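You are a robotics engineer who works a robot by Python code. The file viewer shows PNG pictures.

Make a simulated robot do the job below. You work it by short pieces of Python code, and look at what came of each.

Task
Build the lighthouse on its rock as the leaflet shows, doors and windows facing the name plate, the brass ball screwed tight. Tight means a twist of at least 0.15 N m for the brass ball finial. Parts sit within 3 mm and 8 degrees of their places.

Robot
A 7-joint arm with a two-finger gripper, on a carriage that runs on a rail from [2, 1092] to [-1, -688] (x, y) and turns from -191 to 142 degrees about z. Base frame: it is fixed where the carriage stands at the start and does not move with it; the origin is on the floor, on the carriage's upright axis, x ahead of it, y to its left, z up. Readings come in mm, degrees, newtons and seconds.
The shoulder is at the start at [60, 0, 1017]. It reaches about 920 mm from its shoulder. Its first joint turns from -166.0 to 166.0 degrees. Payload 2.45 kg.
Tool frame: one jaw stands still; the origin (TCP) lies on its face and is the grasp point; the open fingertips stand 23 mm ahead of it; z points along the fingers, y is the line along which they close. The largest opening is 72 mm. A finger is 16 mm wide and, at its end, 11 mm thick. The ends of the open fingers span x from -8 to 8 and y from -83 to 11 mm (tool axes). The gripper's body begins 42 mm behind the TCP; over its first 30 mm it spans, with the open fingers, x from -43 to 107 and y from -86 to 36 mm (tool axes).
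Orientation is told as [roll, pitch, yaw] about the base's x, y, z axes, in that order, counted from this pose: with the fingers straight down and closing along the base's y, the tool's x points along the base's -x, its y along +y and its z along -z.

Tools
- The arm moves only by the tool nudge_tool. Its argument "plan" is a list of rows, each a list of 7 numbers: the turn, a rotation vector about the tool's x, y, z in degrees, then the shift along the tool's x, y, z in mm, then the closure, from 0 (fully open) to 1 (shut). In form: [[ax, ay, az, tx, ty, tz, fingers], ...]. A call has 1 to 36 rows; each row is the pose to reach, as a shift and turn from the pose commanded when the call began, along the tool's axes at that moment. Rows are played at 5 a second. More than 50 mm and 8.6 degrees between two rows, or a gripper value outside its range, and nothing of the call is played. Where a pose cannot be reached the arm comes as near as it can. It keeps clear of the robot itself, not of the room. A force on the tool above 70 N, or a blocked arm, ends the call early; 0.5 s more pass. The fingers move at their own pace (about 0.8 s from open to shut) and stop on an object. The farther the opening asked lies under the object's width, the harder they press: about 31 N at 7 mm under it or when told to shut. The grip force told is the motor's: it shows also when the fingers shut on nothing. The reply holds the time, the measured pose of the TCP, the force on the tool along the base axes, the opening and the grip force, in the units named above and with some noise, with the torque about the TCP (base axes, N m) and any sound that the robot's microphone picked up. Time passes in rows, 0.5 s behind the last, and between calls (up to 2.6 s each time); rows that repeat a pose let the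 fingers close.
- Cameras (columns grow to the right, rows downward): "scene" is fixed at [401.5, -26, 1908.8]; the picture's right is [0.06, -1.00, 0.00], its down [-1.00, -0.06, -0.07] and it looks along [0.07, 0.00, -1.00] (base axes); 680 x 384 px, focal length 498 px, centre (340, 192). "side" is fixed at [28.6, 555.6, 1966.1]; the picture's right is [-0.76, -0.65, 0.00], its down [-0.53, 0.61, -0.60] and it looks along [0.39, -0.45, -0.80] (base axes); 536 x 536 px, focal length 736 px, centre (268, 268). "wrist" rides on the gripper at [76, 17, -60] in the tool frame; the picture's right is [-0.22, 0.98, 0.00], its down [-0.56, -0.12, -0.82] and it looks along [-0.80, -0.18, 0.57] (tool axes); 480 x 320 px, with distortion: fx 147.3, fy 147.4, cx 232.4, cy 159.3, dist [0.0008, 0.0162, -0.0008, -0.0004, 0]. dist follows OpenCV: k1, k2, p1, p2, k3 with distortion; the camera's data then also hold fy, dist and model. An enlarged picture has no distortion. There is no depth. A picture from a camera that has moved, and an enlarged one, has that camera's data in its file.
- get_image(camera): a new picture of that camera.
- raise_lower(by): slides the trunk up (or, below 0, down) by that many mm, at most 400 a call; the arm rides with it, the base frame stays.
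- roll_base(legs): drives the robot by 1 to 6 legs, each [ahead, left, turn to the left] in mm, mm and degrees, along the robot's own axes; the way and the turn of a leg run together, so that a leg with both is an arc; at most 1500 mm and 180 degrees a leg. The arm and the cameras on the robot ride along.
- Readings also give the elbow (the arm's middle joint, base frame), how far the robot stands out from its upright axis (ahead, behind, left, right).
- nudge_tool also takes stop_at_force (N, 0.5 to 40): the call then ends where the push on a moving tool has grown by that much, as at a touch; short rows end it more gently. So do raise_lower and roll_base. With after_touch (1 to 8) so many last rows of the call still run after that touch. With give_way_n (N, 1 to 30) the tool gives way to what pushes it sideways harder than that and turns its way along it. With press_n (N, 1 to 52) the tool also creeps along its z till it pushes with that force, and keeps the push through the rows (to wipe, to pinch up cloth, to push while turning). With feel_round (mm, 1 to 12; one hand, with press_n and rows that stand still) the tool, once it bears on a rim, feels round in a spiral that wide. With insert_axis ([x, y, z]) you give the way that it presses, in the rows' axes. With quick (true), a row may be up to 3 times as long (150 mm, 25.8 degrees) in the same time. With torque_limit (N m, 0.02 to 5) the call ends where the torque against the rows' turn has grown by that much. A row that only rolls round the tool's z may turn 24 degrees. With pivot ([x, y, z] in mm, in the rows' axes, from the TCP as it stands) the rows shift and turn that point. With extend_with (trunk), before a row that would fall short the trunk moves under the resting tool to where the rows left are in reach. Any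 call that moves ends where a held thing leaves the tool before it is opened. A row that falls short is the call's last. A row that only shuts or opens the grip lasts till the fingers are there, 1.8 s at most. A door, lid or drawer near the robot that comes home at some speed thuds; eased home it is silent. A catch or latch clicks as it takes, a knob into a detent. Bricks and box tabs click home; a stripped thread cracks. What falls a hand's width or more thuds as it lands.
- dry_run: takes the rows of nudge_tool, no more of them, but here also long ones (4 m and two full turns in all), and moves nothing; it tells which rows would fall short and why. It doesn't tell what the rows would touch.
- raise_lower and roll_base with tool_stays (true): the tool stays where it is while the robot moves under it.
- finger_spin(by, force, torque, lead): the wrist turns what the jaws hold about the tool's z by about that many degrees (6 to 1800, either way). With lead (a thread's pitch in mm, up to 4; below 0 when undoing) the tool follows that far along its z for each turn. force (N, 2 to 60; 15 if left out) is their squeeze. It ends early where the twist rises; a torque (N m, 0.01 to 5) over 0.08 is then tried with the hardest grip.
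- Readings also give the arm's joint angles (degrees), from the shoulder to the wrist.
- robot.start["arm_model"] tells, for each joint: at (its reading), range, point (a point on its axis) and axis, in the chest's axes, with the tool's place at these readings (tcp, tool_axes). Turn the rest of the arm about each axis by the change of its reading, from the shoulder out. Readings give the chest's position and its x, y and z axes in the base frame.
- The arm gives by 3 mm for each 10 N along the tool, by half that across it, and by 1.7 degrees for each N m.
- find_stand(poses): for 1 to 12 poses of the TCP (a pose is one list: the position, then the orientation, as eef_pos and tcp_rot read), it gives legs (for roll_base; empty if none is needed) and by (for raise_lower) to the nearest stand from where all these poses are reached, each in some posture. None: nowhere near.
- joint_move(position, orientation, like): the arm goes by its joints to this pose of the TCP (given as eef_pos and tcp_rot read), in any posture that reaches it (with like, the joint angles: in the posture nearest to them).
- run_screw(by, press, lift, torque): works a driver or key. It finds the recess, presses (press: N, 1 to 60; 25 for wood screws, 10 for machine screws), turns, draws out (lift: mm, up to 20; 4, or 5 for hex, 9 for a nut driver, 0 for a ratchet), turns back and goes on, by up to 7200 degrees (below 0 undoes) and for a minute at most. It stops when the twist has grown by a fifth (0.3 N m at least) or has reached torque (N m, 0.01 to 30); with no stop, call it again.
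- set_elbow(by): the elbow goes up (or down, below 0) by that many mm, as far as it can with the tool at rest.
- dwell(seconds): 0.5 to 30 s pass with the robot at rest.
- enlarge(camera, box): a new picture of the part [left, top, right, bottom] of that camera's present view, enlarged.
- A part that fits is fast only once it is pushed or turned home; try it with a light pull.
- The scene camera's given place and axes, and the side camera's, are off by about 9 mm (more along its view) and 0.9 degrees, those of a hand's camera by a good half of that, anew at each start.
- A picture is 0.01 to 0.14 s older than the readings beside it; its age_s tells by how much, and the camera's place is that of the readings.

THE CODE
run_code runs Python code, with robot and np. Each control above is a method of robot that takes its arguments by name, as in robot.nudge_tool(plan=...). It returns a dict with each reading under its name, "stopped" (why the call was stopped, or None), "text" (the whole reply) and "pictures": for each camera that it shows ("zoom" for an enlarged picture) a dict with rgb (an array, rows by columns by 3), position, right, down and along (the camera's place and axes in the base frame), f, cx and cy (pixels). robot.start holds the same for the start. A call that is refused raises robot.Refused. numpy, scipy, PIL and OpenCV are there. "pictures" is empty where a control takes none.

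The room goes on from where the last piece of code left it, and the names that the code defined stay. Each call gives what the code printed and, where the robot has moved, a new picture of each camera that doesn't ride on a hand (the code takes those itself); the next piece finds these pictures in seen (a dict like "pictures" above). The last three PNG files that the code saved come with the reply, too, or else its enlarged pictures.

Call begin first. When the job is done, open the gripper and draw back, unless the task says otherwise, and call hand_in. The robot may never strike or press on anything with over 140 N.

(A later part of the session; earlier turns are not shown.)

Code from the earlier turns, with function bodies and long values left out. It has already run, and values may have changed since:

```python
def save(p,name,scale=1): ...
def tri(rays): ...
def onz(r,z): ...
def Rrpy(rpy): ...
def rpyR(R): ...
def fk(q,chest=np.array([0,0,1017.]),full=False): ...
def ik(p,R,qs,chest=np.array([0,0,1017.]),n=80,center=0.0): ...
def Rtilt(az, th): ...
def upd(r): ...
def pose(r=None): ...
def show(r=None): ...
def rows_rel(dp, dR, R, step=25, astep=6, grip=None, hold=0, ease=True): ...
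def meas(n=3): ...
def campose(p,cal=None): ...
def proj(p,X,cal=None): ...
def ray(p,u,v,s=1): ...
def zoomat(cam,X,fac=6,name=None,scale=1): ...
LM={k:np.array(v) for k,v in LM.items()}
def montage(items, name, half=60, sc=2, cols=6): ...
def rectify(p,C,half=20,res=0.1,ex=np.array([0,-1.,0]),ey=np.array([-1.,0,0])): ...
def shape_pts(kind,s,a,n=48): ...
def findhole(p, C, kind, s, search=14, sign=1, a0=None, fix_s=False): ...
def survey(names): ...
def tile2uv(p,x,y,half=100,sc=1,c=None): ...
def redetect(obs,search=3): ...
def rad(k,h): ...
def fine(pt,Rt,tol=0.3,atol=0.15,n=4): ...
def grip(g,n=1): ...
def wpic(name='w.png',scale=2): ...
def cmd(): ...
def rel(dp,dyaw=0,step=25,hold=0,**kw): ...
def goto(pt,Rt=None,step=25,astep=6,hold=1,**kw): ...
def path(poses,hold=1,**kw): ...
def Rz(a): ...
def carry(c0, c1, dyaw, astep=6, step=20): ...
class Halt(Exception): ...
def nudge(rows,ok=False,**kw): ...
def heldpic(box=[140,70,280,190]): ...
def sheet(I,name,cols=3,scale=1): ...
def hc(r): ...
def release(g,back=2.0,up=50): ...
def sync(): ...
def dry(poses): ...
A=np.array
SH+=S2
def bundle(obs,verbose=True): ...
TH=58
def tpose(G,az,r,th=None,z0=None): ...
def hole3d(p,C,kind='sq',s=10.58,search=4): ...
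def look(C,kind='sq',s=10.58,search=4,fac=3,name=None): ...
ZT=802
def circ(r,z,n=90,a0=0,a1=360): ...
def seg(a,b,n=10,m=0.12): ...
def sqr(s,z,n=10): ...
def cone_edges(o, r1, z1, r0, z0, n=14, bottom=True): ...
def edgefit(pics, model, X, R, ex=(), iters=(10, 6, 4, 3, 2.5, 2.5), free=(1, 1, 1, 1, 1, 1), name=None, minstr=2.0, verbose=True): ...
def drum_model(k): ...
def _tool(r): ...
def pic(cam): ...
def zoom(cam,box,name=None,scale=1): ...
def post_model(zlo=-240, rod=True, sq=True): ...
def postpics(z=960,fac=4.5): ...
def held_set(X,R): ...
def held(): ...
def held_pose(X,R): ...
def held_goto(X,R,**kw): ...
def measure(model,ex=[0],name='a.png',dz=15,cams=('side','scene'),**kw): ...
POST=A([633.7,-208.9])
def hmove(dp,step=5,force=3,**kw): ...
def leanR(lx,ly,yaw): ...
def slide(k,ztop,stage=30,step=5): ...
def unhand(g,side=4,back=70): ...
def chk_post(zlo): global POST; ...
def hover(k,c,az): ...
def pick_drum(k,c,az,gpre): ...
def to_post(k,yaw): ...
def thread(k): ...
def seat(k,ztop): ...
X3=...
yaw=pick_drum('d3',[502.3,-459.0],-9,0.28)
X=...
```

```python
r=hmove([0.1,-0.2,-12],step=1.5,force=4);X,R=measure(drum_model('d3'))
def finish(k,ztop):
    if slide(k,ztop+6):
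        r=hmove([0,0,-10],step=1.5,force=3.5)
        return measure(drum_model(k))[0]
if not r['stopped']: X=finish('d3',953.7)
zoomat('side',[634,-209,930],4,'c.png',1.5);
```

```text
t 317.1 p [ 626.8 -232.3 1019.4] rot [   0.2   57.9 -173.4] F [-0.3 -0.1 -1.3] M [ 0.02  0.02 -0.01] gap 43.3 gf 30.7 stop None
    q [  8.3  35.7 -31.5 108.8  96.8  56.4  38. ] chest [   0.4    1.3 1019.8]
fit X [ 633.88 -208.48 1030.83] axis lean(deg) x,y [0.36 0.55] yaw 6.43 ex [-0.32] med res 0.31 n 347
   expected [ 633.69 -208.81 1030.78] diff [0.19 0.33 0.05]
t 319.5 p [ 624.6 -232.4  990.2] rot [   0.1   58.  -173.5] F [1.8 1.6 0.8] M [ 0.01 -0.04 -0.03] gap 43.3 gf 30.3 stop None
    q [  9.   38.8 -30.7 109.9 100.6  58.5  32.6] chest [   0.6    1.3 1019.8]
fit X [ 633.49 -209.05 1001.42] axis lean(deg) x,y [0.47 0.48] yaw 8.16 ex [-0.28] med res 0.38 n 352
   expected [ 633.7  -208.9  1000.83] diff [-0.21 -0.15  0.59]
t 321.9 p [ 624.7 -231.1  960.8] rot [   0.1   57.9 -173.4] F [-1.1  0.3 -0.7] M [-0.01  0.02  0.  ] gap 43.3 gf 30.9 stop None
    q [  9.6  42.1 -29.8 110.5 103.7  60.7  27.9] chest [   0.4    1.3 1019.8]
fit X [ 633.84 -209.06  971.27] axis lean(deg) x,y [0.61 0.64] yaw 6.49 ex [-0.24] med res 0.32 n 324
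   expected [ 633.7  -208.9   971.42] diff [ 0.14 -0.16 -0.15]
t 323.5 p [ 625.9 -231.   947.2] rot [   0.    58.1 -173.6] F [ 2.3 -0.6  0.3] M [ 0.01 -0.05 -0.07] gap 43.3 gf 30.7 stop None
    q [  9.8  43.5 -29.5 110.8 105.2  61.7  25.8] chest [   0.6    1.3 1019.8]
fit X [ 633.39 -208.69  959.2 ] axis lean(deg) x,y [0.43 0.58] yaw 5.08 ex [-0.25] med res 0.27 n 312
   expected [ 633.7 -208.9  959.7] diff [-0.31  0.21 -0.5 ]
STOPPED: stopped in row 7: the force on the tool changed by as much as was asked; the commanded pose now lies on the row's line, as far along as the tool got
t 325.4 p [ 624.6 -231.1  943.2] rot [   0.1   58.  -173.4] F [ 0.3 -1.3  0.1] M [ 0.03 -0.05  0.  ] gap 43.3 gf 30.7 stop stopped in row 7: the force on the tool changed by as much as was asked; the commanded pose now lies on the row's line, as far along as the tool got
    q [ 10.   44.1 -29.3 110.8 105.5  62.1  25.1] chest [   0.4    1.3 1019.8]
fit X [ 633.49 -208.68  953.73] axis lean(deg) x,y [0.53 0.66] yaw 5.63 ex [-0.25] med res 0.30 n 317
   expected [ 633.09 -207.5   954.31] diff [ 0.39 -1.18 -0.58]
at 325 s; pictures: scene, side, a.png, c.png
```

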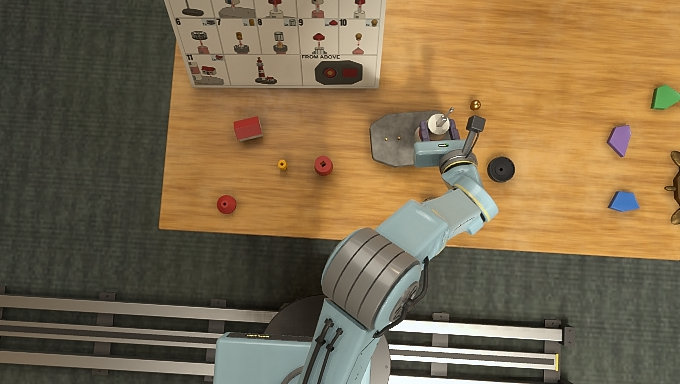

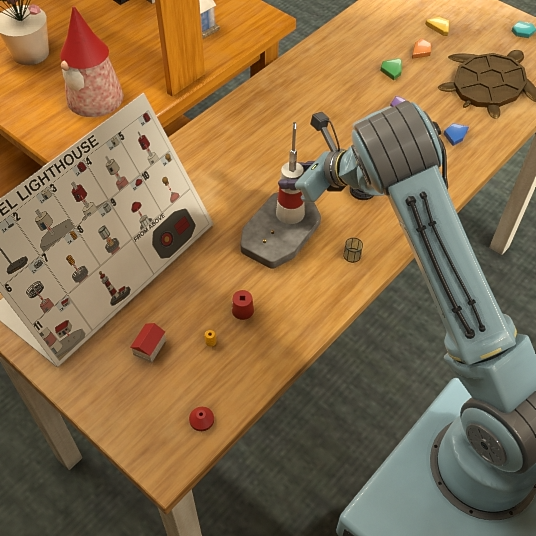

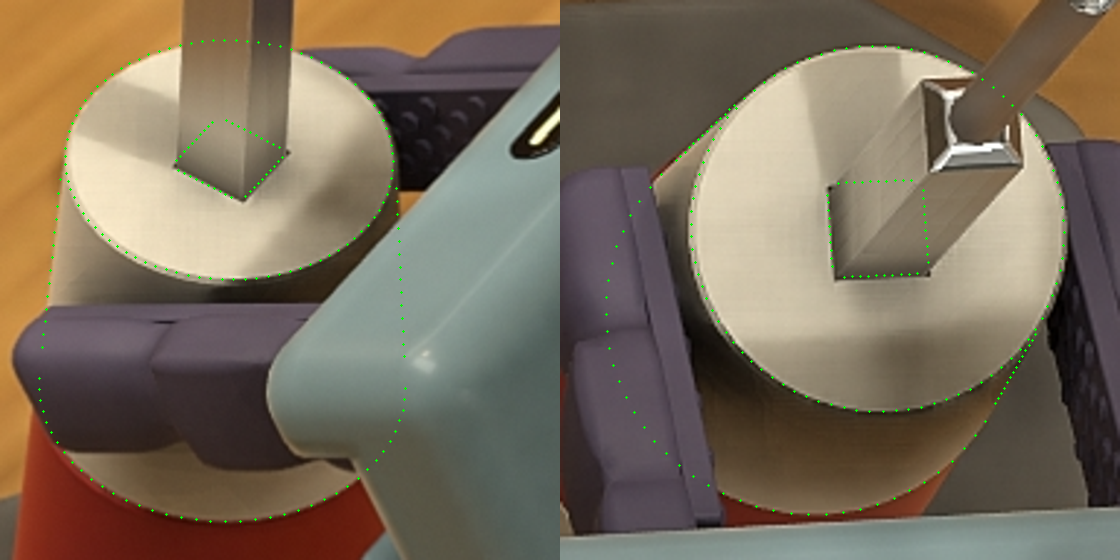

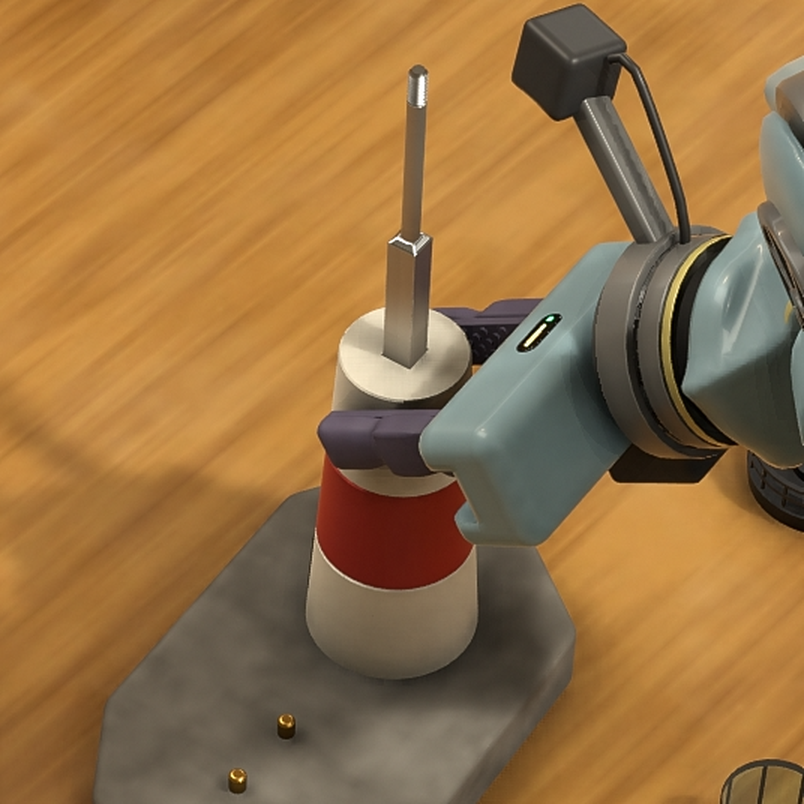

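```python
unhand(0.15)
rel([-50,0,10])
X4,R4,_=edgefit([zoomat(c,LM['d4b']-[0,0,15]) for c in('side','scene')],drum_model('d4'),LM['d4b'],Rz(40.2),ex=[0],name='b.png')
goto([510,-60,990],Rtilt(40.2,TH));show();grip(0.22)
p,R=hover('d4',X4,40.2)
look(X4,name='a.png');chk_post(960);
```

```text
t 330.2 p [ 566.5 -242.6  978.6] rot [   0.1   58.  -173. ] F [0.4 0.3 0.3] M [0.01 0.01 0.02] gap 61.2 gf 0.1 stop None
    q [ 13.2  36.2 -30.8 118.6  98.3  64.8  22.9] chest [   0.4    1.3 1019.8]
fit X [559.52  14.71 844.  ] axis lean(deg) x,y [0.3  0.05] yaw 40.28 ex [-0.38] med res 0.25 n 403
t 333.9 p [512.1 -60.1 991. ] rot [   0.1   57.8 -139.9] F [ 0.3 -0.1  0.1] M [ 0.   -0.01  0.  ] gap 61.2 gf 0.0 stop None
    q [  7.8  26.7 -21.4 131.9  80.3  71.    9.1] chest [   0.4    1.3 1019.8]
every row is in reach
t 337.3 p [565.2  -8.8 871.9] rot [  -0.2   58.1 -140.3] F [-0.3 -0.2  0.7] M [-0.01  0.02 -0.01] gap 56.1 gf 0.2 stop None
    q [  2.9  45.8 -15.8 126.3  98.4  73.9  -4.8] chest [   0.3    1.3 1019.8]
wrist: 3d [559.62  14.15 845.26] on plane [559.53  14.61 844.  ] size 10.69 ang 40.19 sc 0.98 tool [-18.39 -21.01  22.28] cmd-meas [-0.77 -0.49 -0.47]
fit X [ 633.71 -208.89 1071.47] axis lean(deg) x,y [ 0.16 -0.02] yaw 6.60 ex [-0.1   0.05] med res 0.23 n 291
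at 337 s; pictures: scene, side, b.png, a.png, c.png
```

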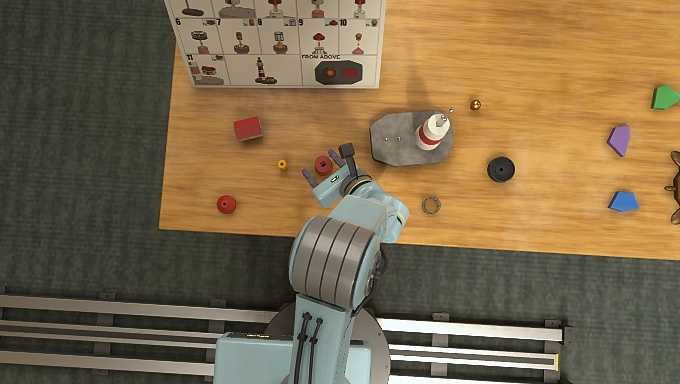

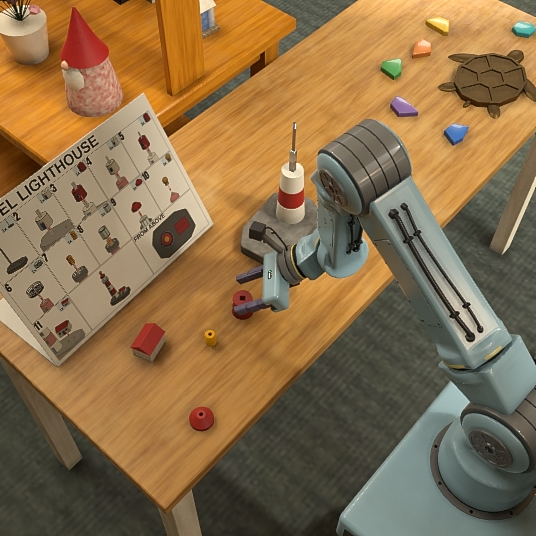

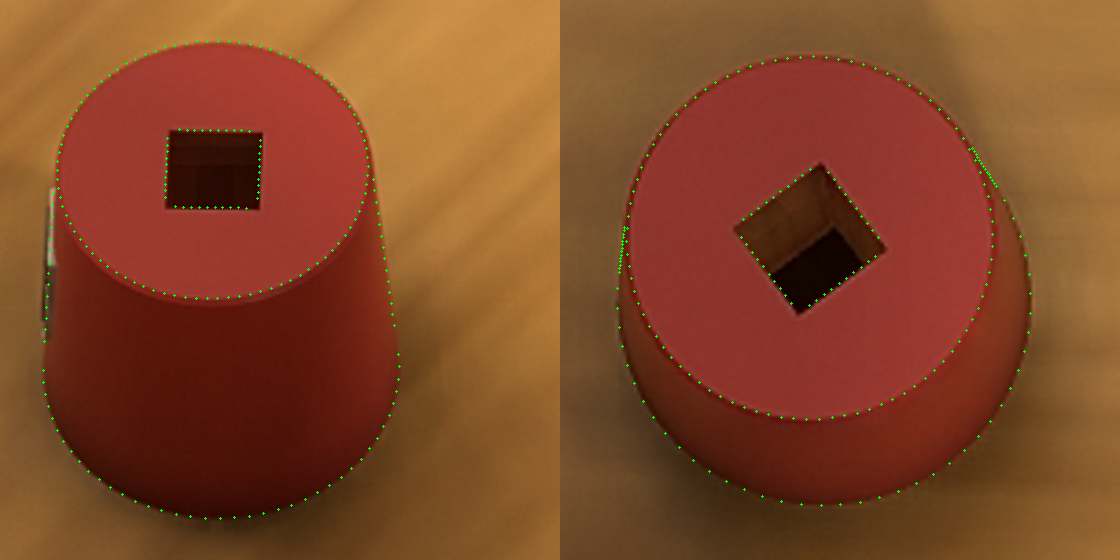

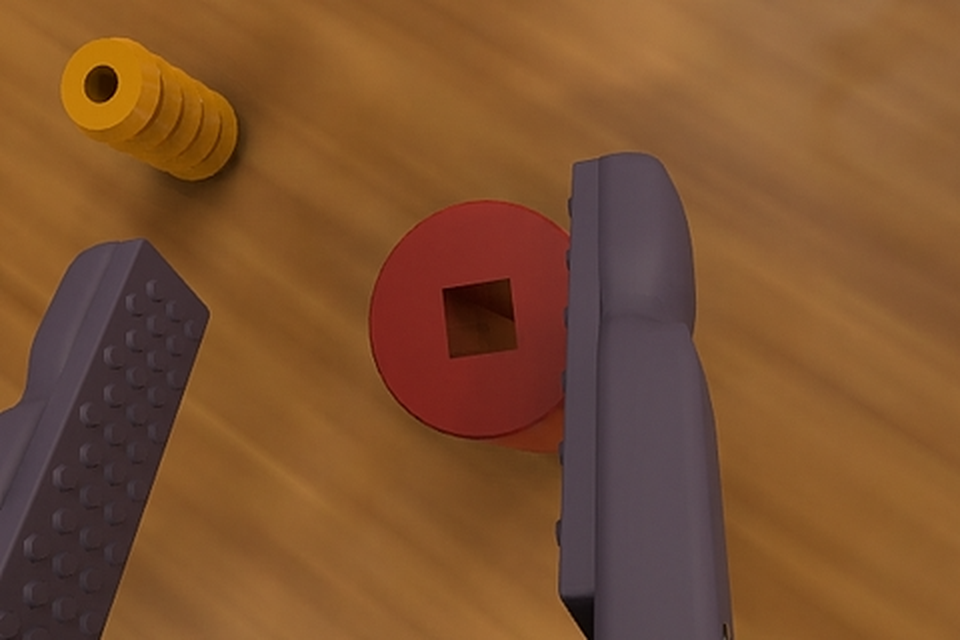

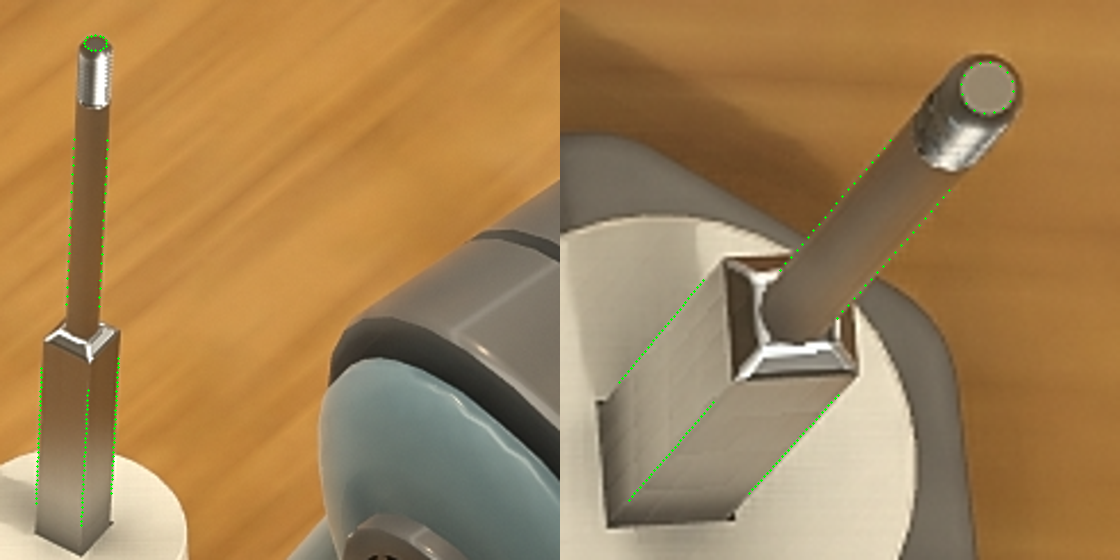

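```python
yaw=pick_drum('d4',[559.3,14.4],40.2,0.36)
X,R=to_post('d4',yaw)
rel([POST[0]-X[0],POST[1]-X[1],1],hold=2,k=0);X,R=measure(drum_model('d4'))
```

```text
t 339.9 p [565.   -7.7 831.6] rot [  -0.4   58.2 -140.3] F [-0.1 -0.7 -0.2] M [0.   0.05 0.  ] gap 56.1 gf 0.1 stop None
    q [  3.8  51.8 -14.5 124.9 100.5  76.7 -10.2] chest [   0.5    1.3 1019.8]
wrist: 3d [559.17  13.85 844.24] on plane [559.15  13.98 844.  ] size 10.61 ang 40.25 sc 1.00 tool [ 15.65 -20.45   0.73] cmd-meas [-0.45 -0.6   0.88]
t 341.2 p [565.   -7.6 831.7] rot [  -0.2   58.1 -139.7] F [0.8 0.4 0.4] M [-0.06 -0.01 -0.02] gap 37.7 gf 30.7 stop None
    q [  3.8  51.8 -14.5 124.8 100.1  76.7 -10.1] chest [   0.4    1.3 1019.8]
wrist: 3d [560.09  12.82 844.3 ] on plane [560.06  12.98 844.  ] size 10.62 ang 40.08 sc 1.00 tool [ 15.78 -19.07   1.01] cmd-meas [-0.38 -0.43  0.73]
t 343.6 p [565.2  -7.1 841.6] rot [  -0.2   58.1 -139.7] F [ 0.6 -0.1  0. ] M [-0.03  0.    0.  ] gap 37.7 gf 30.7 stop None
    q [  3.7  50.6 -14.7 125.1  99.7  76.2  -9.1] chest [   0.4    1.3 1019.8]
t 347.9 p [ 564.8   -7.3 1108.6] rot [  -0.2   58.  -139.8] F [-0.4 -0.7 -0.9] M [0.05 0.   0.01] gap 37.7 gf 30.5 stop None
    q [ -2.6  15.9 -21.5 118.8  72.4  59.2  42. ] chest [   0.4    1.3 1019.8]
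t 352.6 p [ 625.6 -230.6 1111.8] rot [  -0.4   57.9 -173.5] F [ 0.3 -0.1 -0.5] M [ 0.03 -0.01  0.02] gap 37.7 gf 30.7 stop None
    q [  6.5  27.5 -33.6 103.2  82.2  52.4  56.6] chest [   0.4    1.2 1019.7]
fit X [ 634.16 -209.89 1122.51] axis lean(deg) x,y [0.36 0.22] yaw 6.87 ex [-0.37] med res 0.27 n 357
   expected [ 633.49 -209.29 1122.85] diff [ 0.67 -0.6  -0.33]
fit X [ 634.04 -208.7  1123.31] axis lean(deg) x,y [0.45 0.12] yaw 6.52 ex [-0.37] med res 0.26 n 354
   expected [ 633.7  -208.9  1123.51] diff [ 0.34  0.2  -0.2 ]
at 353 s; pictures: scene, side, a.png
```

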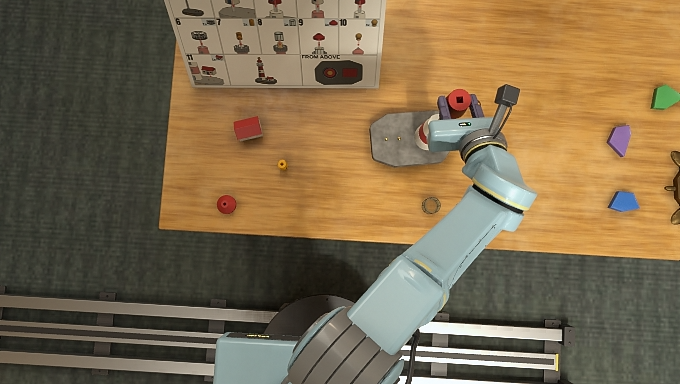

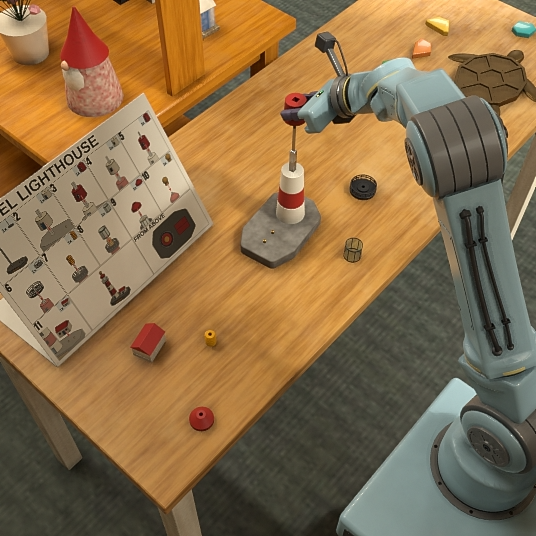

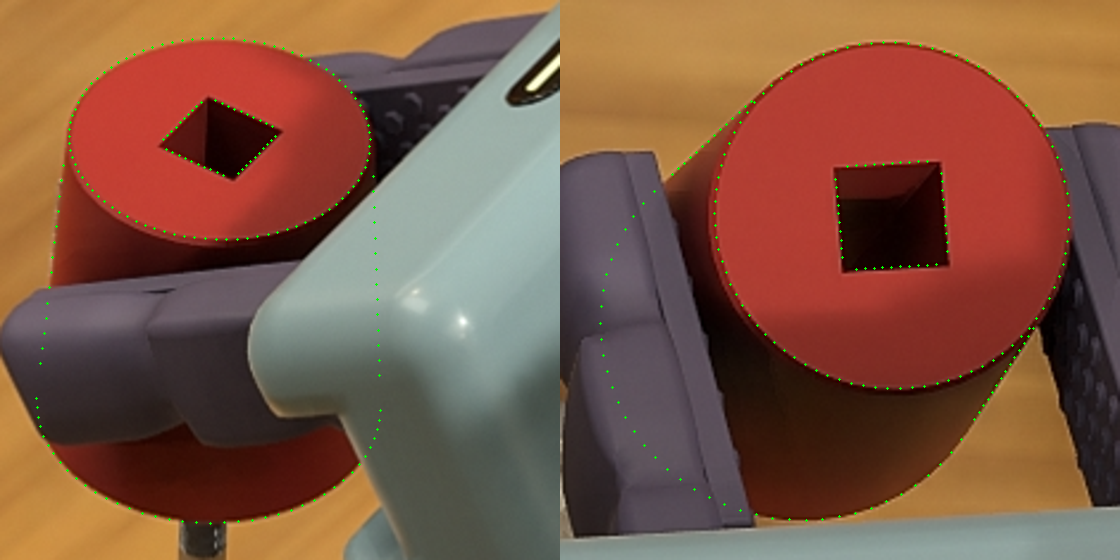

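```python
def hmove(dp,step=5,force=3.5,**kw):
    r=rel(dp,step=step,hold=2,k=0,stop_at_force=force,ok=True,**kw);show();return r
X=seat('d4',995.7)
zoomat('side',[634,-209,970],4,'c.png',1.5);
```

```text
t 354.9 p [ 625.9 -228.7 1110.6] rot [  -0.4   57.9 -173.5] F [ 0.6 -0.6 -0.1] M [ 0.02 -0.04  0.  ] gap 37.7 gf 31.1 stop None
    q [  6.4  27.5 -33.5 103.6  82.6  52.3  56.1] chest [   0.4    1.3 1019.7]
t 356.7 p [ 624.6 -228.2 1093.3] rot [  -0.4   57.9 -173.5] F [ 0.3 -0.5 -0.7] M [-0.01  0.02 -0.01] gap 37.7 gf 30.8 stop None
    q [  6.9  28.7 -32.8 104.7  85.4  52.6  52.9] chest [   0.4    1.3 1019.7]
t 360.1 p [ 625.2 -227.3 1033.2] rot [  -0.4   57.9 -173.5] F [ 0.  -0.9 -0.6] M [-0.01  0.01  0.05] gap 37.7 gf 30.6 stop None
    q [  8.5  34.  -30.9 108.3  94.6  55.1  40.8] chest [   0.4    1.3 1019.7]
fit X [ 633.85 -208.92 1045.91] axis lean(deg) x,y [0.37 0.21] yaw 6.98 ex [-0.37] med res 0.29 n 354
   expected [ 633.7 -208.9 1046. ] diff [ 0.15 -0.02 -0.09]
t 361.7 p [ 625.5 -228.2 1031.9] rot [  -0.4   57.9 -173.5] F [-0.6  0.4  0. ] M [-0.01  0.   -0.03] gap 37.7 gf 31.3 stop None
    q [  8.5  34.1 -30.9 108.5  94.9  55.3  40.2] chest [   0.4    1.3 1019.7]
STOPPED: stopped in row 4: the force on the tool changed by as much as was asked; the commanded pose now lies on the row's line, as far along as the tool got
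t 363.0 p [ 625.6 -228.9 1031.1] rot [  -0.4   57.9 -173.5] F [-0.2 -0.4 -0.1] M [-0.01  0.04 -0.01] gap 37.7 gf 30.4 stop stopped in row 4: the force on the tool changed by as much as was asked; the commanded pose now lies on the row's line, as far along as the tool got
    q [  8.5  34.2 -30.8 108.5  95.   55.2  40.2] chest [   0.5    1.3 1019.7]
fit X [ 633.72 -208.83 1042.81] axis lean(deg) x,y [0.37 0.27] yaw 7.19 ex [-0.36] med res 0.31 n 351
   expected [ 634.44 -208.39 1042.37] diff [-0.72 -0.44  0.44]
at 363 s; pictures: scene, side, a.png, c.png
```

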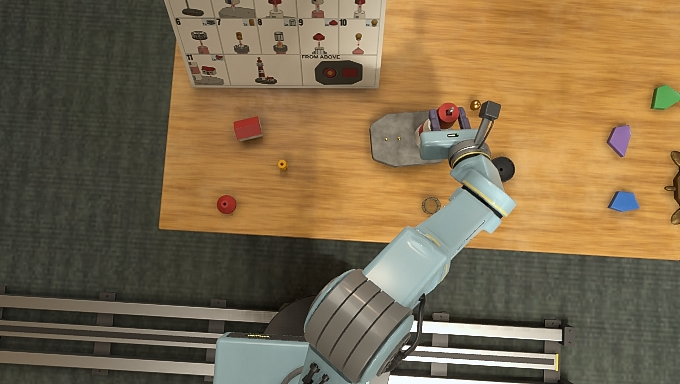

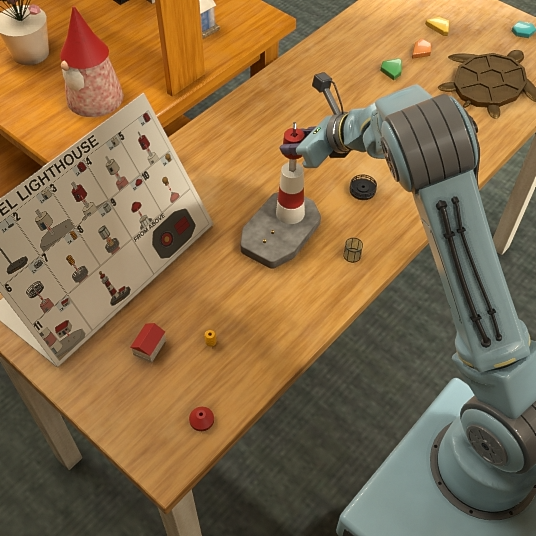

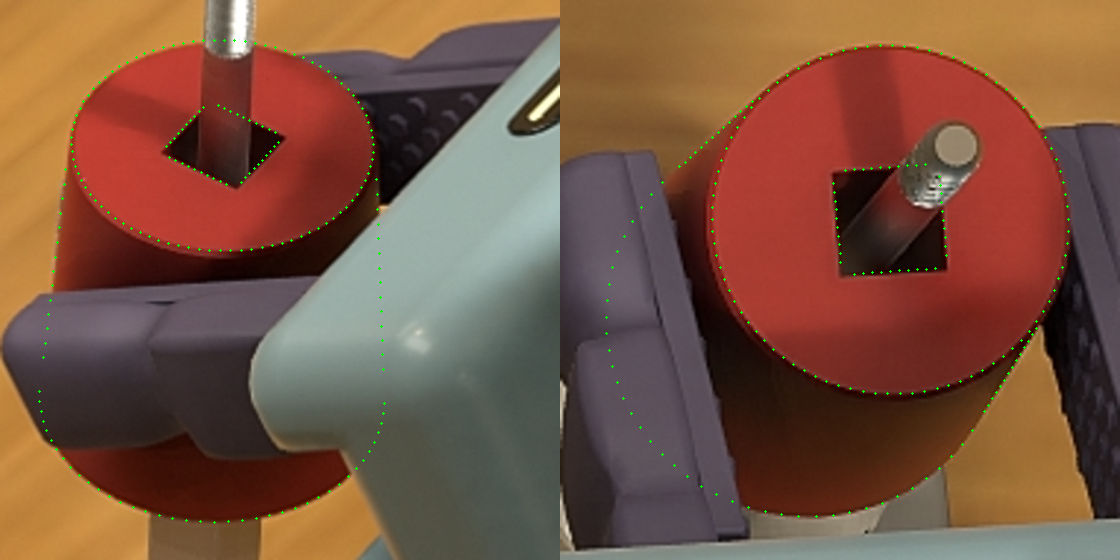

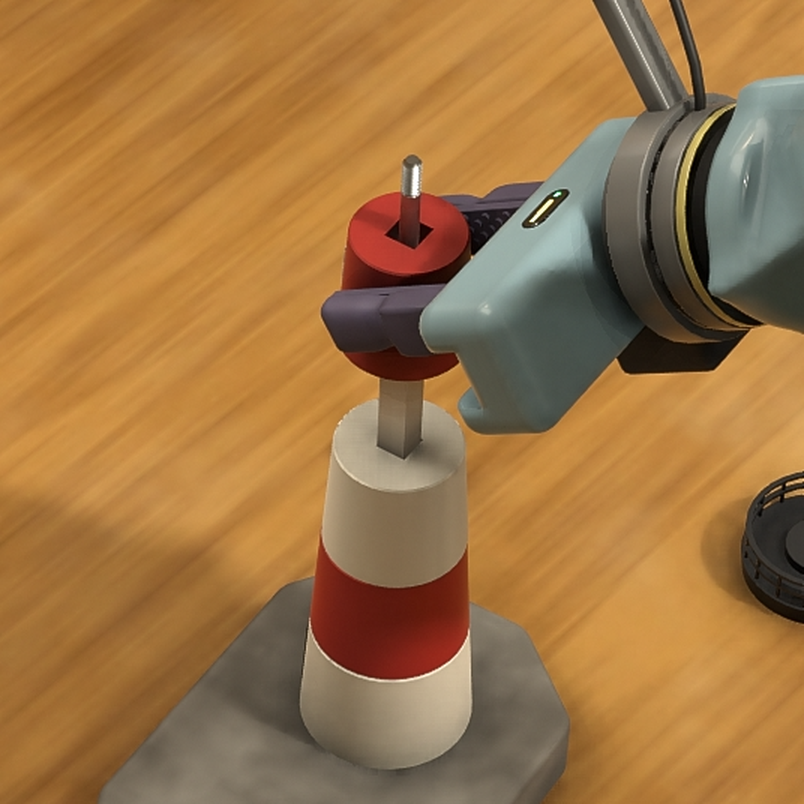

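```python
r=hmove([0.2,0.1,-12],step=1.5,force=4);X,R=measure(drum_model('d4'))
if not r['stopped']: X=finish('d4',995.7)
zoomat('side',[634,-209,970],4,'c.png',1.5);
```

```text
t 365.8 p [ 625.  -229.3 1018.8] rot [  -0.4   57.9 -173.5] F [ 0.9  0.  -1. ] M [-0.01  0.   -0.02] gap 37.7 gf 31.2 stop None
    q [  8.8  35.5 -30.5 109.   96.8  56.   37.8] chest [   0.4    1.3 1019.7]
fit X [ 633.57 -208.78 1030.23] axis lean(deg) x,y [0.27 0.37] yaw 6.84 ex [-0.38] med res 0.32 n 344
   expected [ 633.92 -208.73 1030.81] diff [-0.35 -0.05 -0.58]
t 368.0 p [ 626.2 -228.8  990.5] rot [  -0.4   57.9 -173.5] F [-0.5 -0.3 -0.8] M [-0.01  0.01 -0.01] gap 37.7 gf 30.9 stop None
    q [  9.4  38.5 -29.7 110.  100.3  57.9  32.8] chest [   0.4    1.3 1019.7]
fit X [ 633.98 -208.66 1002.11] axis lean(deg) x,y [0.71 0.39] yaw 6.14 ex [-0.29] med res 0.35 n 339
   expected [ 633.7 -208.9 1001.7] diff [0.28 0.24 0.41]
STOPPED: stopped in row 9: the force on the tool changed by as much as was asked; the commanded pose now lies on the row's line, as far along as the tool got
t 370.2 p [ 625.1 -228.7  984.2] rot [  -0.4   58.  -173.4] F [ 0.2 -0.4  0.4] M [0.03 0.01 0.01] gap 37.7 gf 30.9 stop stopped in row 9: the force on the tool changed by as much as was asked; the commanded pose now lies on the row's line, as far along as the tool got
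    q [  9.6  39.2 -29.5 110.1 101.1  58.5  31.7] chest [   0.4    1.3 1019.7]
fit X [ 634.06 -208.81  995.26] axis lean(deg) x,y [0.68 0.03] yaw 4.63 ex [-0.25] med res 0.36 n 337
   expected [ 633.09 -208.43  995.76] diff [ 0.96 -0.37 -0.5 ]
at 370 s; pictures: scene, side, a.png, c.png
```

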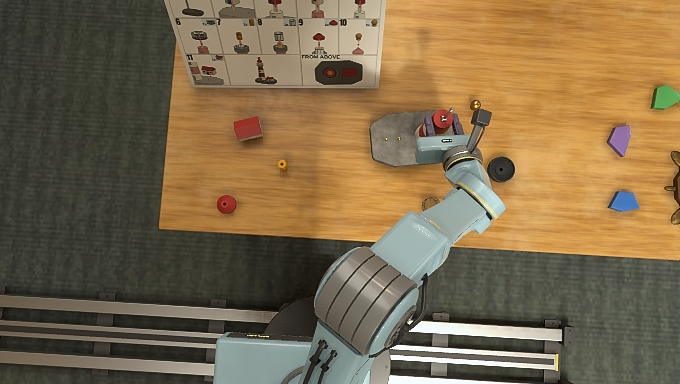

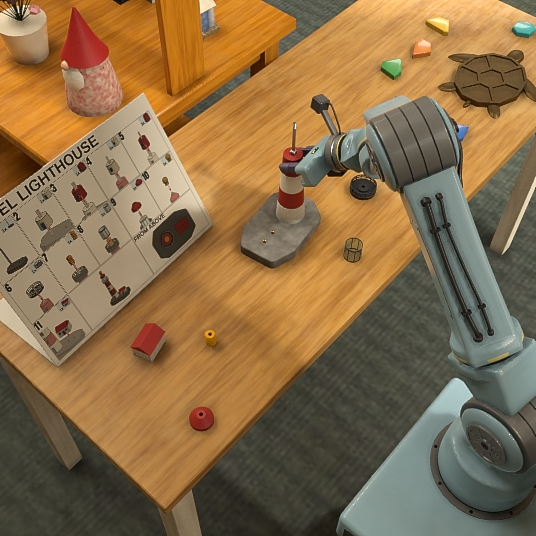

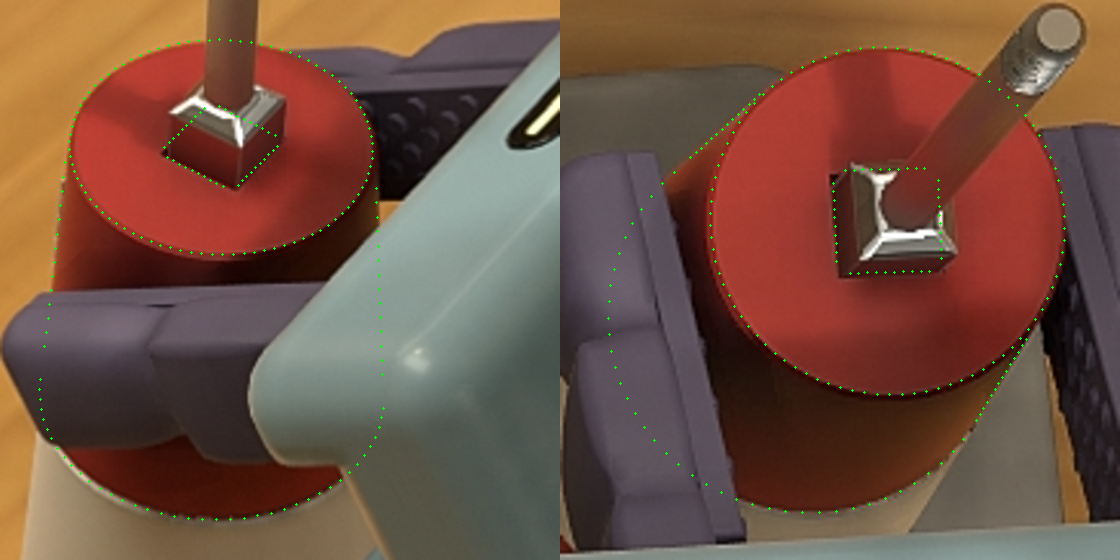

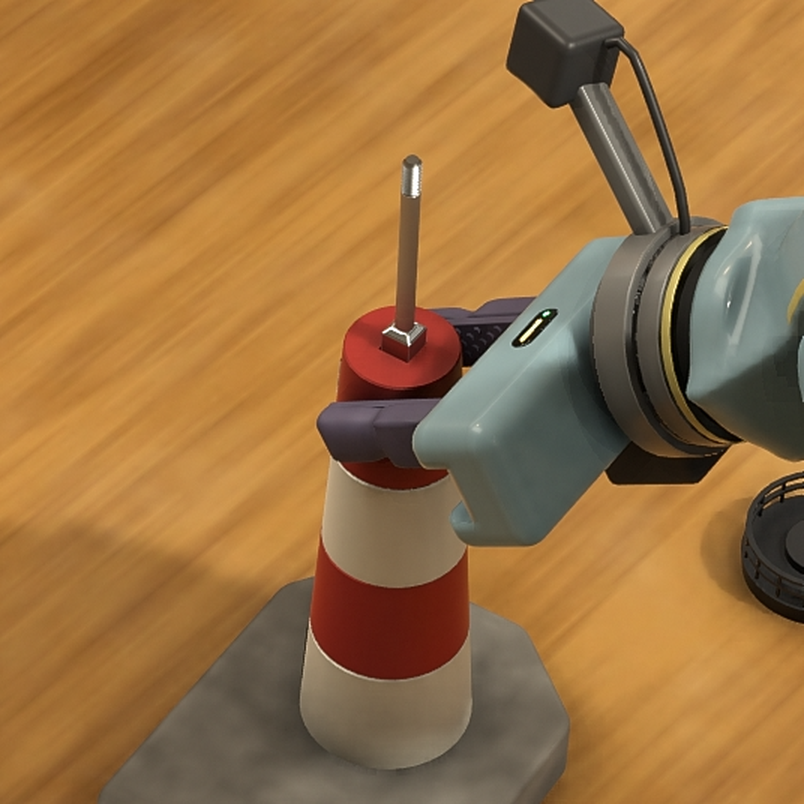

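```python
unhand(0.25)
rel([-40,-20,0])
goto([500,-372,900],Rtilt(0,TH));show()
pic('wrist');g1=zoomat('wrist',LM['gal'],3,'a.png',2)
gs=[p for p in SH if p['lm']=='gal']
save(gs[0],'b.png',1.5);save(gs[1],'c.png',1.5)
print(g1['position'])
```

```text
t 374.9 p [ 567.1 -240.  1021.5] rot [  -0.3   58.1 -173.5] F [ 0.1 -0.9  0.2] M [ 0.01 -0.02  0.05] gap 53.7 gf 0.0 stop None
    q [ 12.2  31.1 -31.1 117.7  94.6  60.4  30.2] chest [   0.4    1.3 1019.7]
t 378.0 p [ 499.7 -371.9  899.1] rot [   0.4   58.  -179.7] F [0.1 0.2 0.4] M [ 0.01  0.   -0.01] gap 53.7 gf 0.1 stop None
    q [ 30.9  48.8 -29.3 113.4  95.   76.2  12.1] chest [   0.4    1.4 1019.7]
[ 490.1 -389.   996. ]
at 378 s; pictures: scene, side, a.png, b.png, c.png
```

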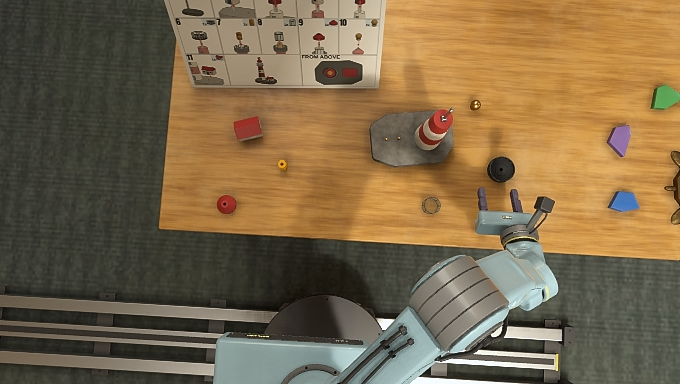

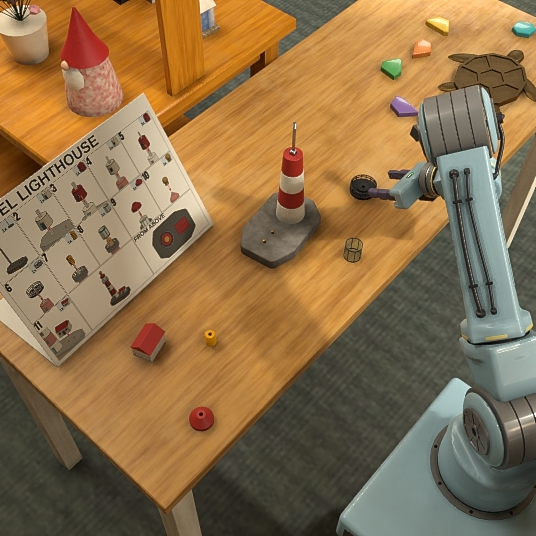

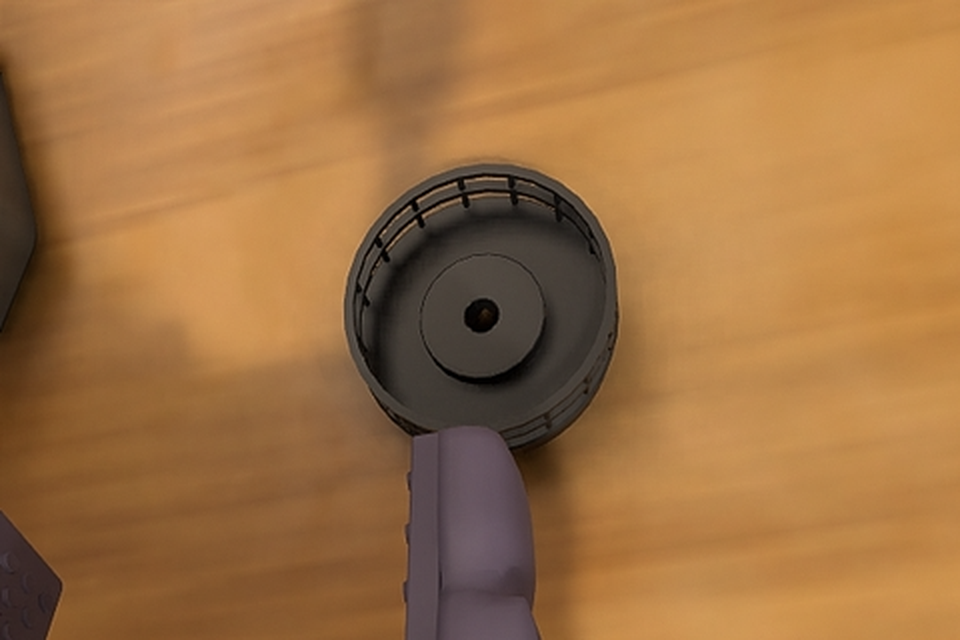

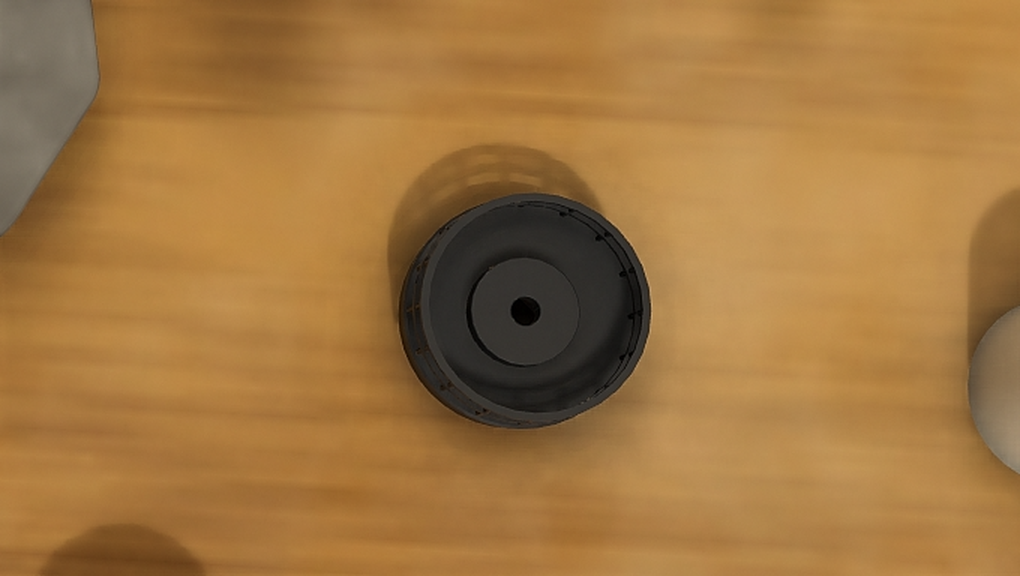

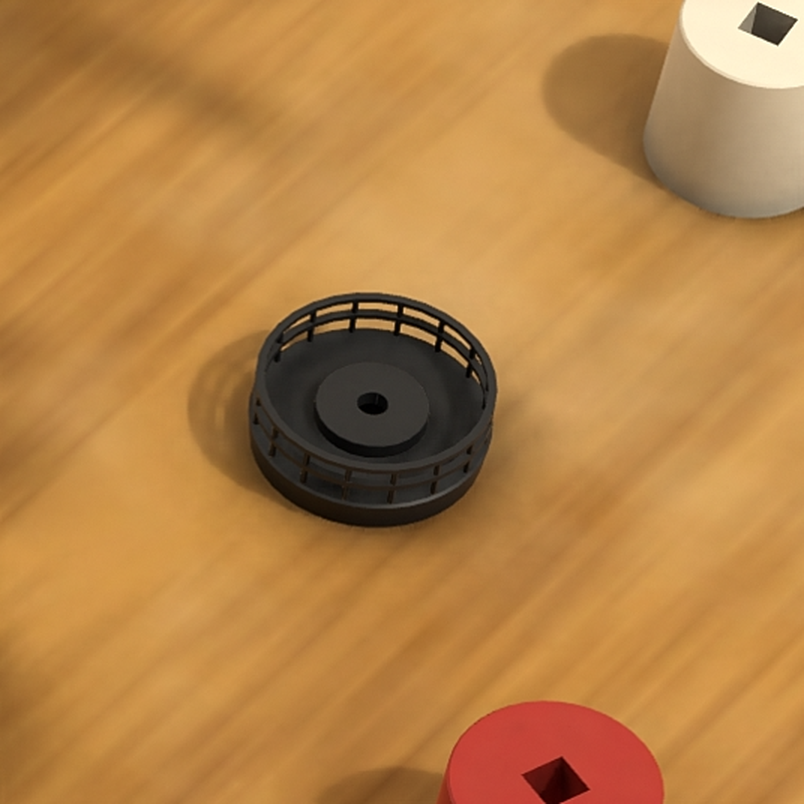

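```python
def vis_arc(o,r,z,n=40,far=False):
    ph=np.degrees(np.arctan2(o[1],o[0]))+(180 if far else 0);return circ(r,z,n,ph-88,ph+88)
def gal_model0(o,ex):
    rb,rr,zr,r0,z0=A([12.8,27,8,28,-13])+ex
    return [circ(3.5,0,30),circ(rb,0,40),vis_arc(o,rr,zr,50,far=True),vis_arc(o,r0,z0,50)]
Xg,Rg_,exg=edgefit(gs,gal_model0,LM['gal'],np.eye(3),ex=[0]*5,iters=(8,6,4,3,2.5,2),free=(1,1,1,0,0,0),name='a.png',minstr=1.0)
print(A([12.8,27,8,28,-13])+exg)
```

```text
fit X [ 572.82 -375.51  814.76] axis lean(deg) x,y [0. 0.] yaw 0.00 ex [ 0.35  0.88 -0.13 -0.56  0.89] med res 0.17 n 348
[ 13.15  27.88   7.87  27.44 -12.11]
at 378 s; pictures: a.png
```

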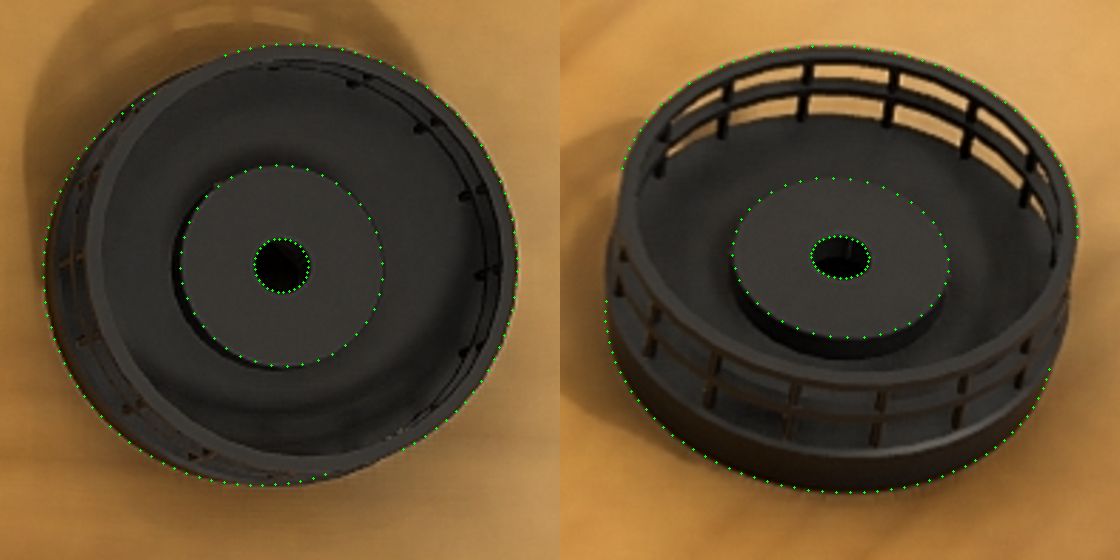

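```python
def gal_model(o,ex):
    return [circ(3.5,0,30),circ(13.15,0,40),vis_arc(o,27.88,7.87,50,far=True),vis_arc(o,27.44,-12.11,50)]
grip(0.03)
c=Xg;p,R=tpose([c[0],c[1],ZT+15],0,28+1.2,th=52,z0=14)
goto(p+[0,0,60],R);goto(p+[0,0,25],R);show()
look(c,'ci',7.0)
goto(p,R,step=5,stop_at_force=4);show()
look(c,'ci',7.0,name='b.png')
grip(0.15);grip(1.0);show()
held_set(c+cmd()[1][:,1]*1.5,np.eye(3))
rel([0,0,8],step=4,hold=1);upd(robot.dwell(seconds=1.5));show()
X,R=measure(gal_model,ex=[],dz=0,free=(1,1,1,1,1,0),minstr=1.0)
```

```text
t 380.8 p [ 562.5 -405.   851.6] rot [   0.2   52.  -179.9] F [-0.6  0.5  0.4] M [ 0.    0.04 -0.04] gap 69.6 gf 0.1 stop None
    q [ 28.5  58.5 -30.1  97.2  95.5  67.1  27. ] chest [   0.3    1.4 1019.7]
wrist: 3d [ 573.59 -376.93  819.01] on plane [ 574.02 -375.41  814.76] size 7.23 ang 0.64 sc 1.00 tool [-18.56 -27.96  28.01] cmd-meas [-0.91  0.01 -0.02]
t 382.7 p [ 563.4 -403.9  825.5] rot [   0.3   51.9 -179.8] F [-0.7 -0.3  0.6] M [-0.04  0.01 -0.02] gap 69.6 gf 0.0 stop None
    q [ 29.1  61.2 -29.2  96.4  97.6  67.4  24.7] chest [   0.4    1.3 1019.7]
wrist: 3d [ 575.02 -375.19  818.15] on plane [ 575.42 -373.7   814.76] size 7.23 ang 1.76 sc 1.00 tool [  0.92 -27.75  11.83] cmd-meas [-2.86 -1.55  0.77]
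t 384.3 p [ 563.5 -404.   825.3] rot [ -0.5  52.  179.4] F [-0.5  0.6  0.1] M [-0.03 -0.02  0.01] gap 55.7 gf 31.1 stop None
    q [ 29.2  61.3 -29.1  96.2  97.1  67.5  25.4] chest [   0.4    1.3 1019.7]
t 386.5 p [ 562.8 -404.1  830.5] rot [ -0.5  52.  179.5] F [-0.3 -0.4 -0.7] M [0.   0.02 0.  ] gap 55.7 gf 30.2 stop None
    q [ 29.1  60.5 -29.3  96.4  96.5  67.3  26. ] chest [   0.4    1.3 1019.7]
fit X [ 572.82 -375.99  822.02] axis lean(deg) x,y [0.18 0.27] yaw -0.05 ex [] med res 0.23 n 303
   expected [ 572.97 -376.92  822.03] diff [-0.15  0.93 -0.01]
at 387 s; pictures: scene, side, b.png, a.png
```

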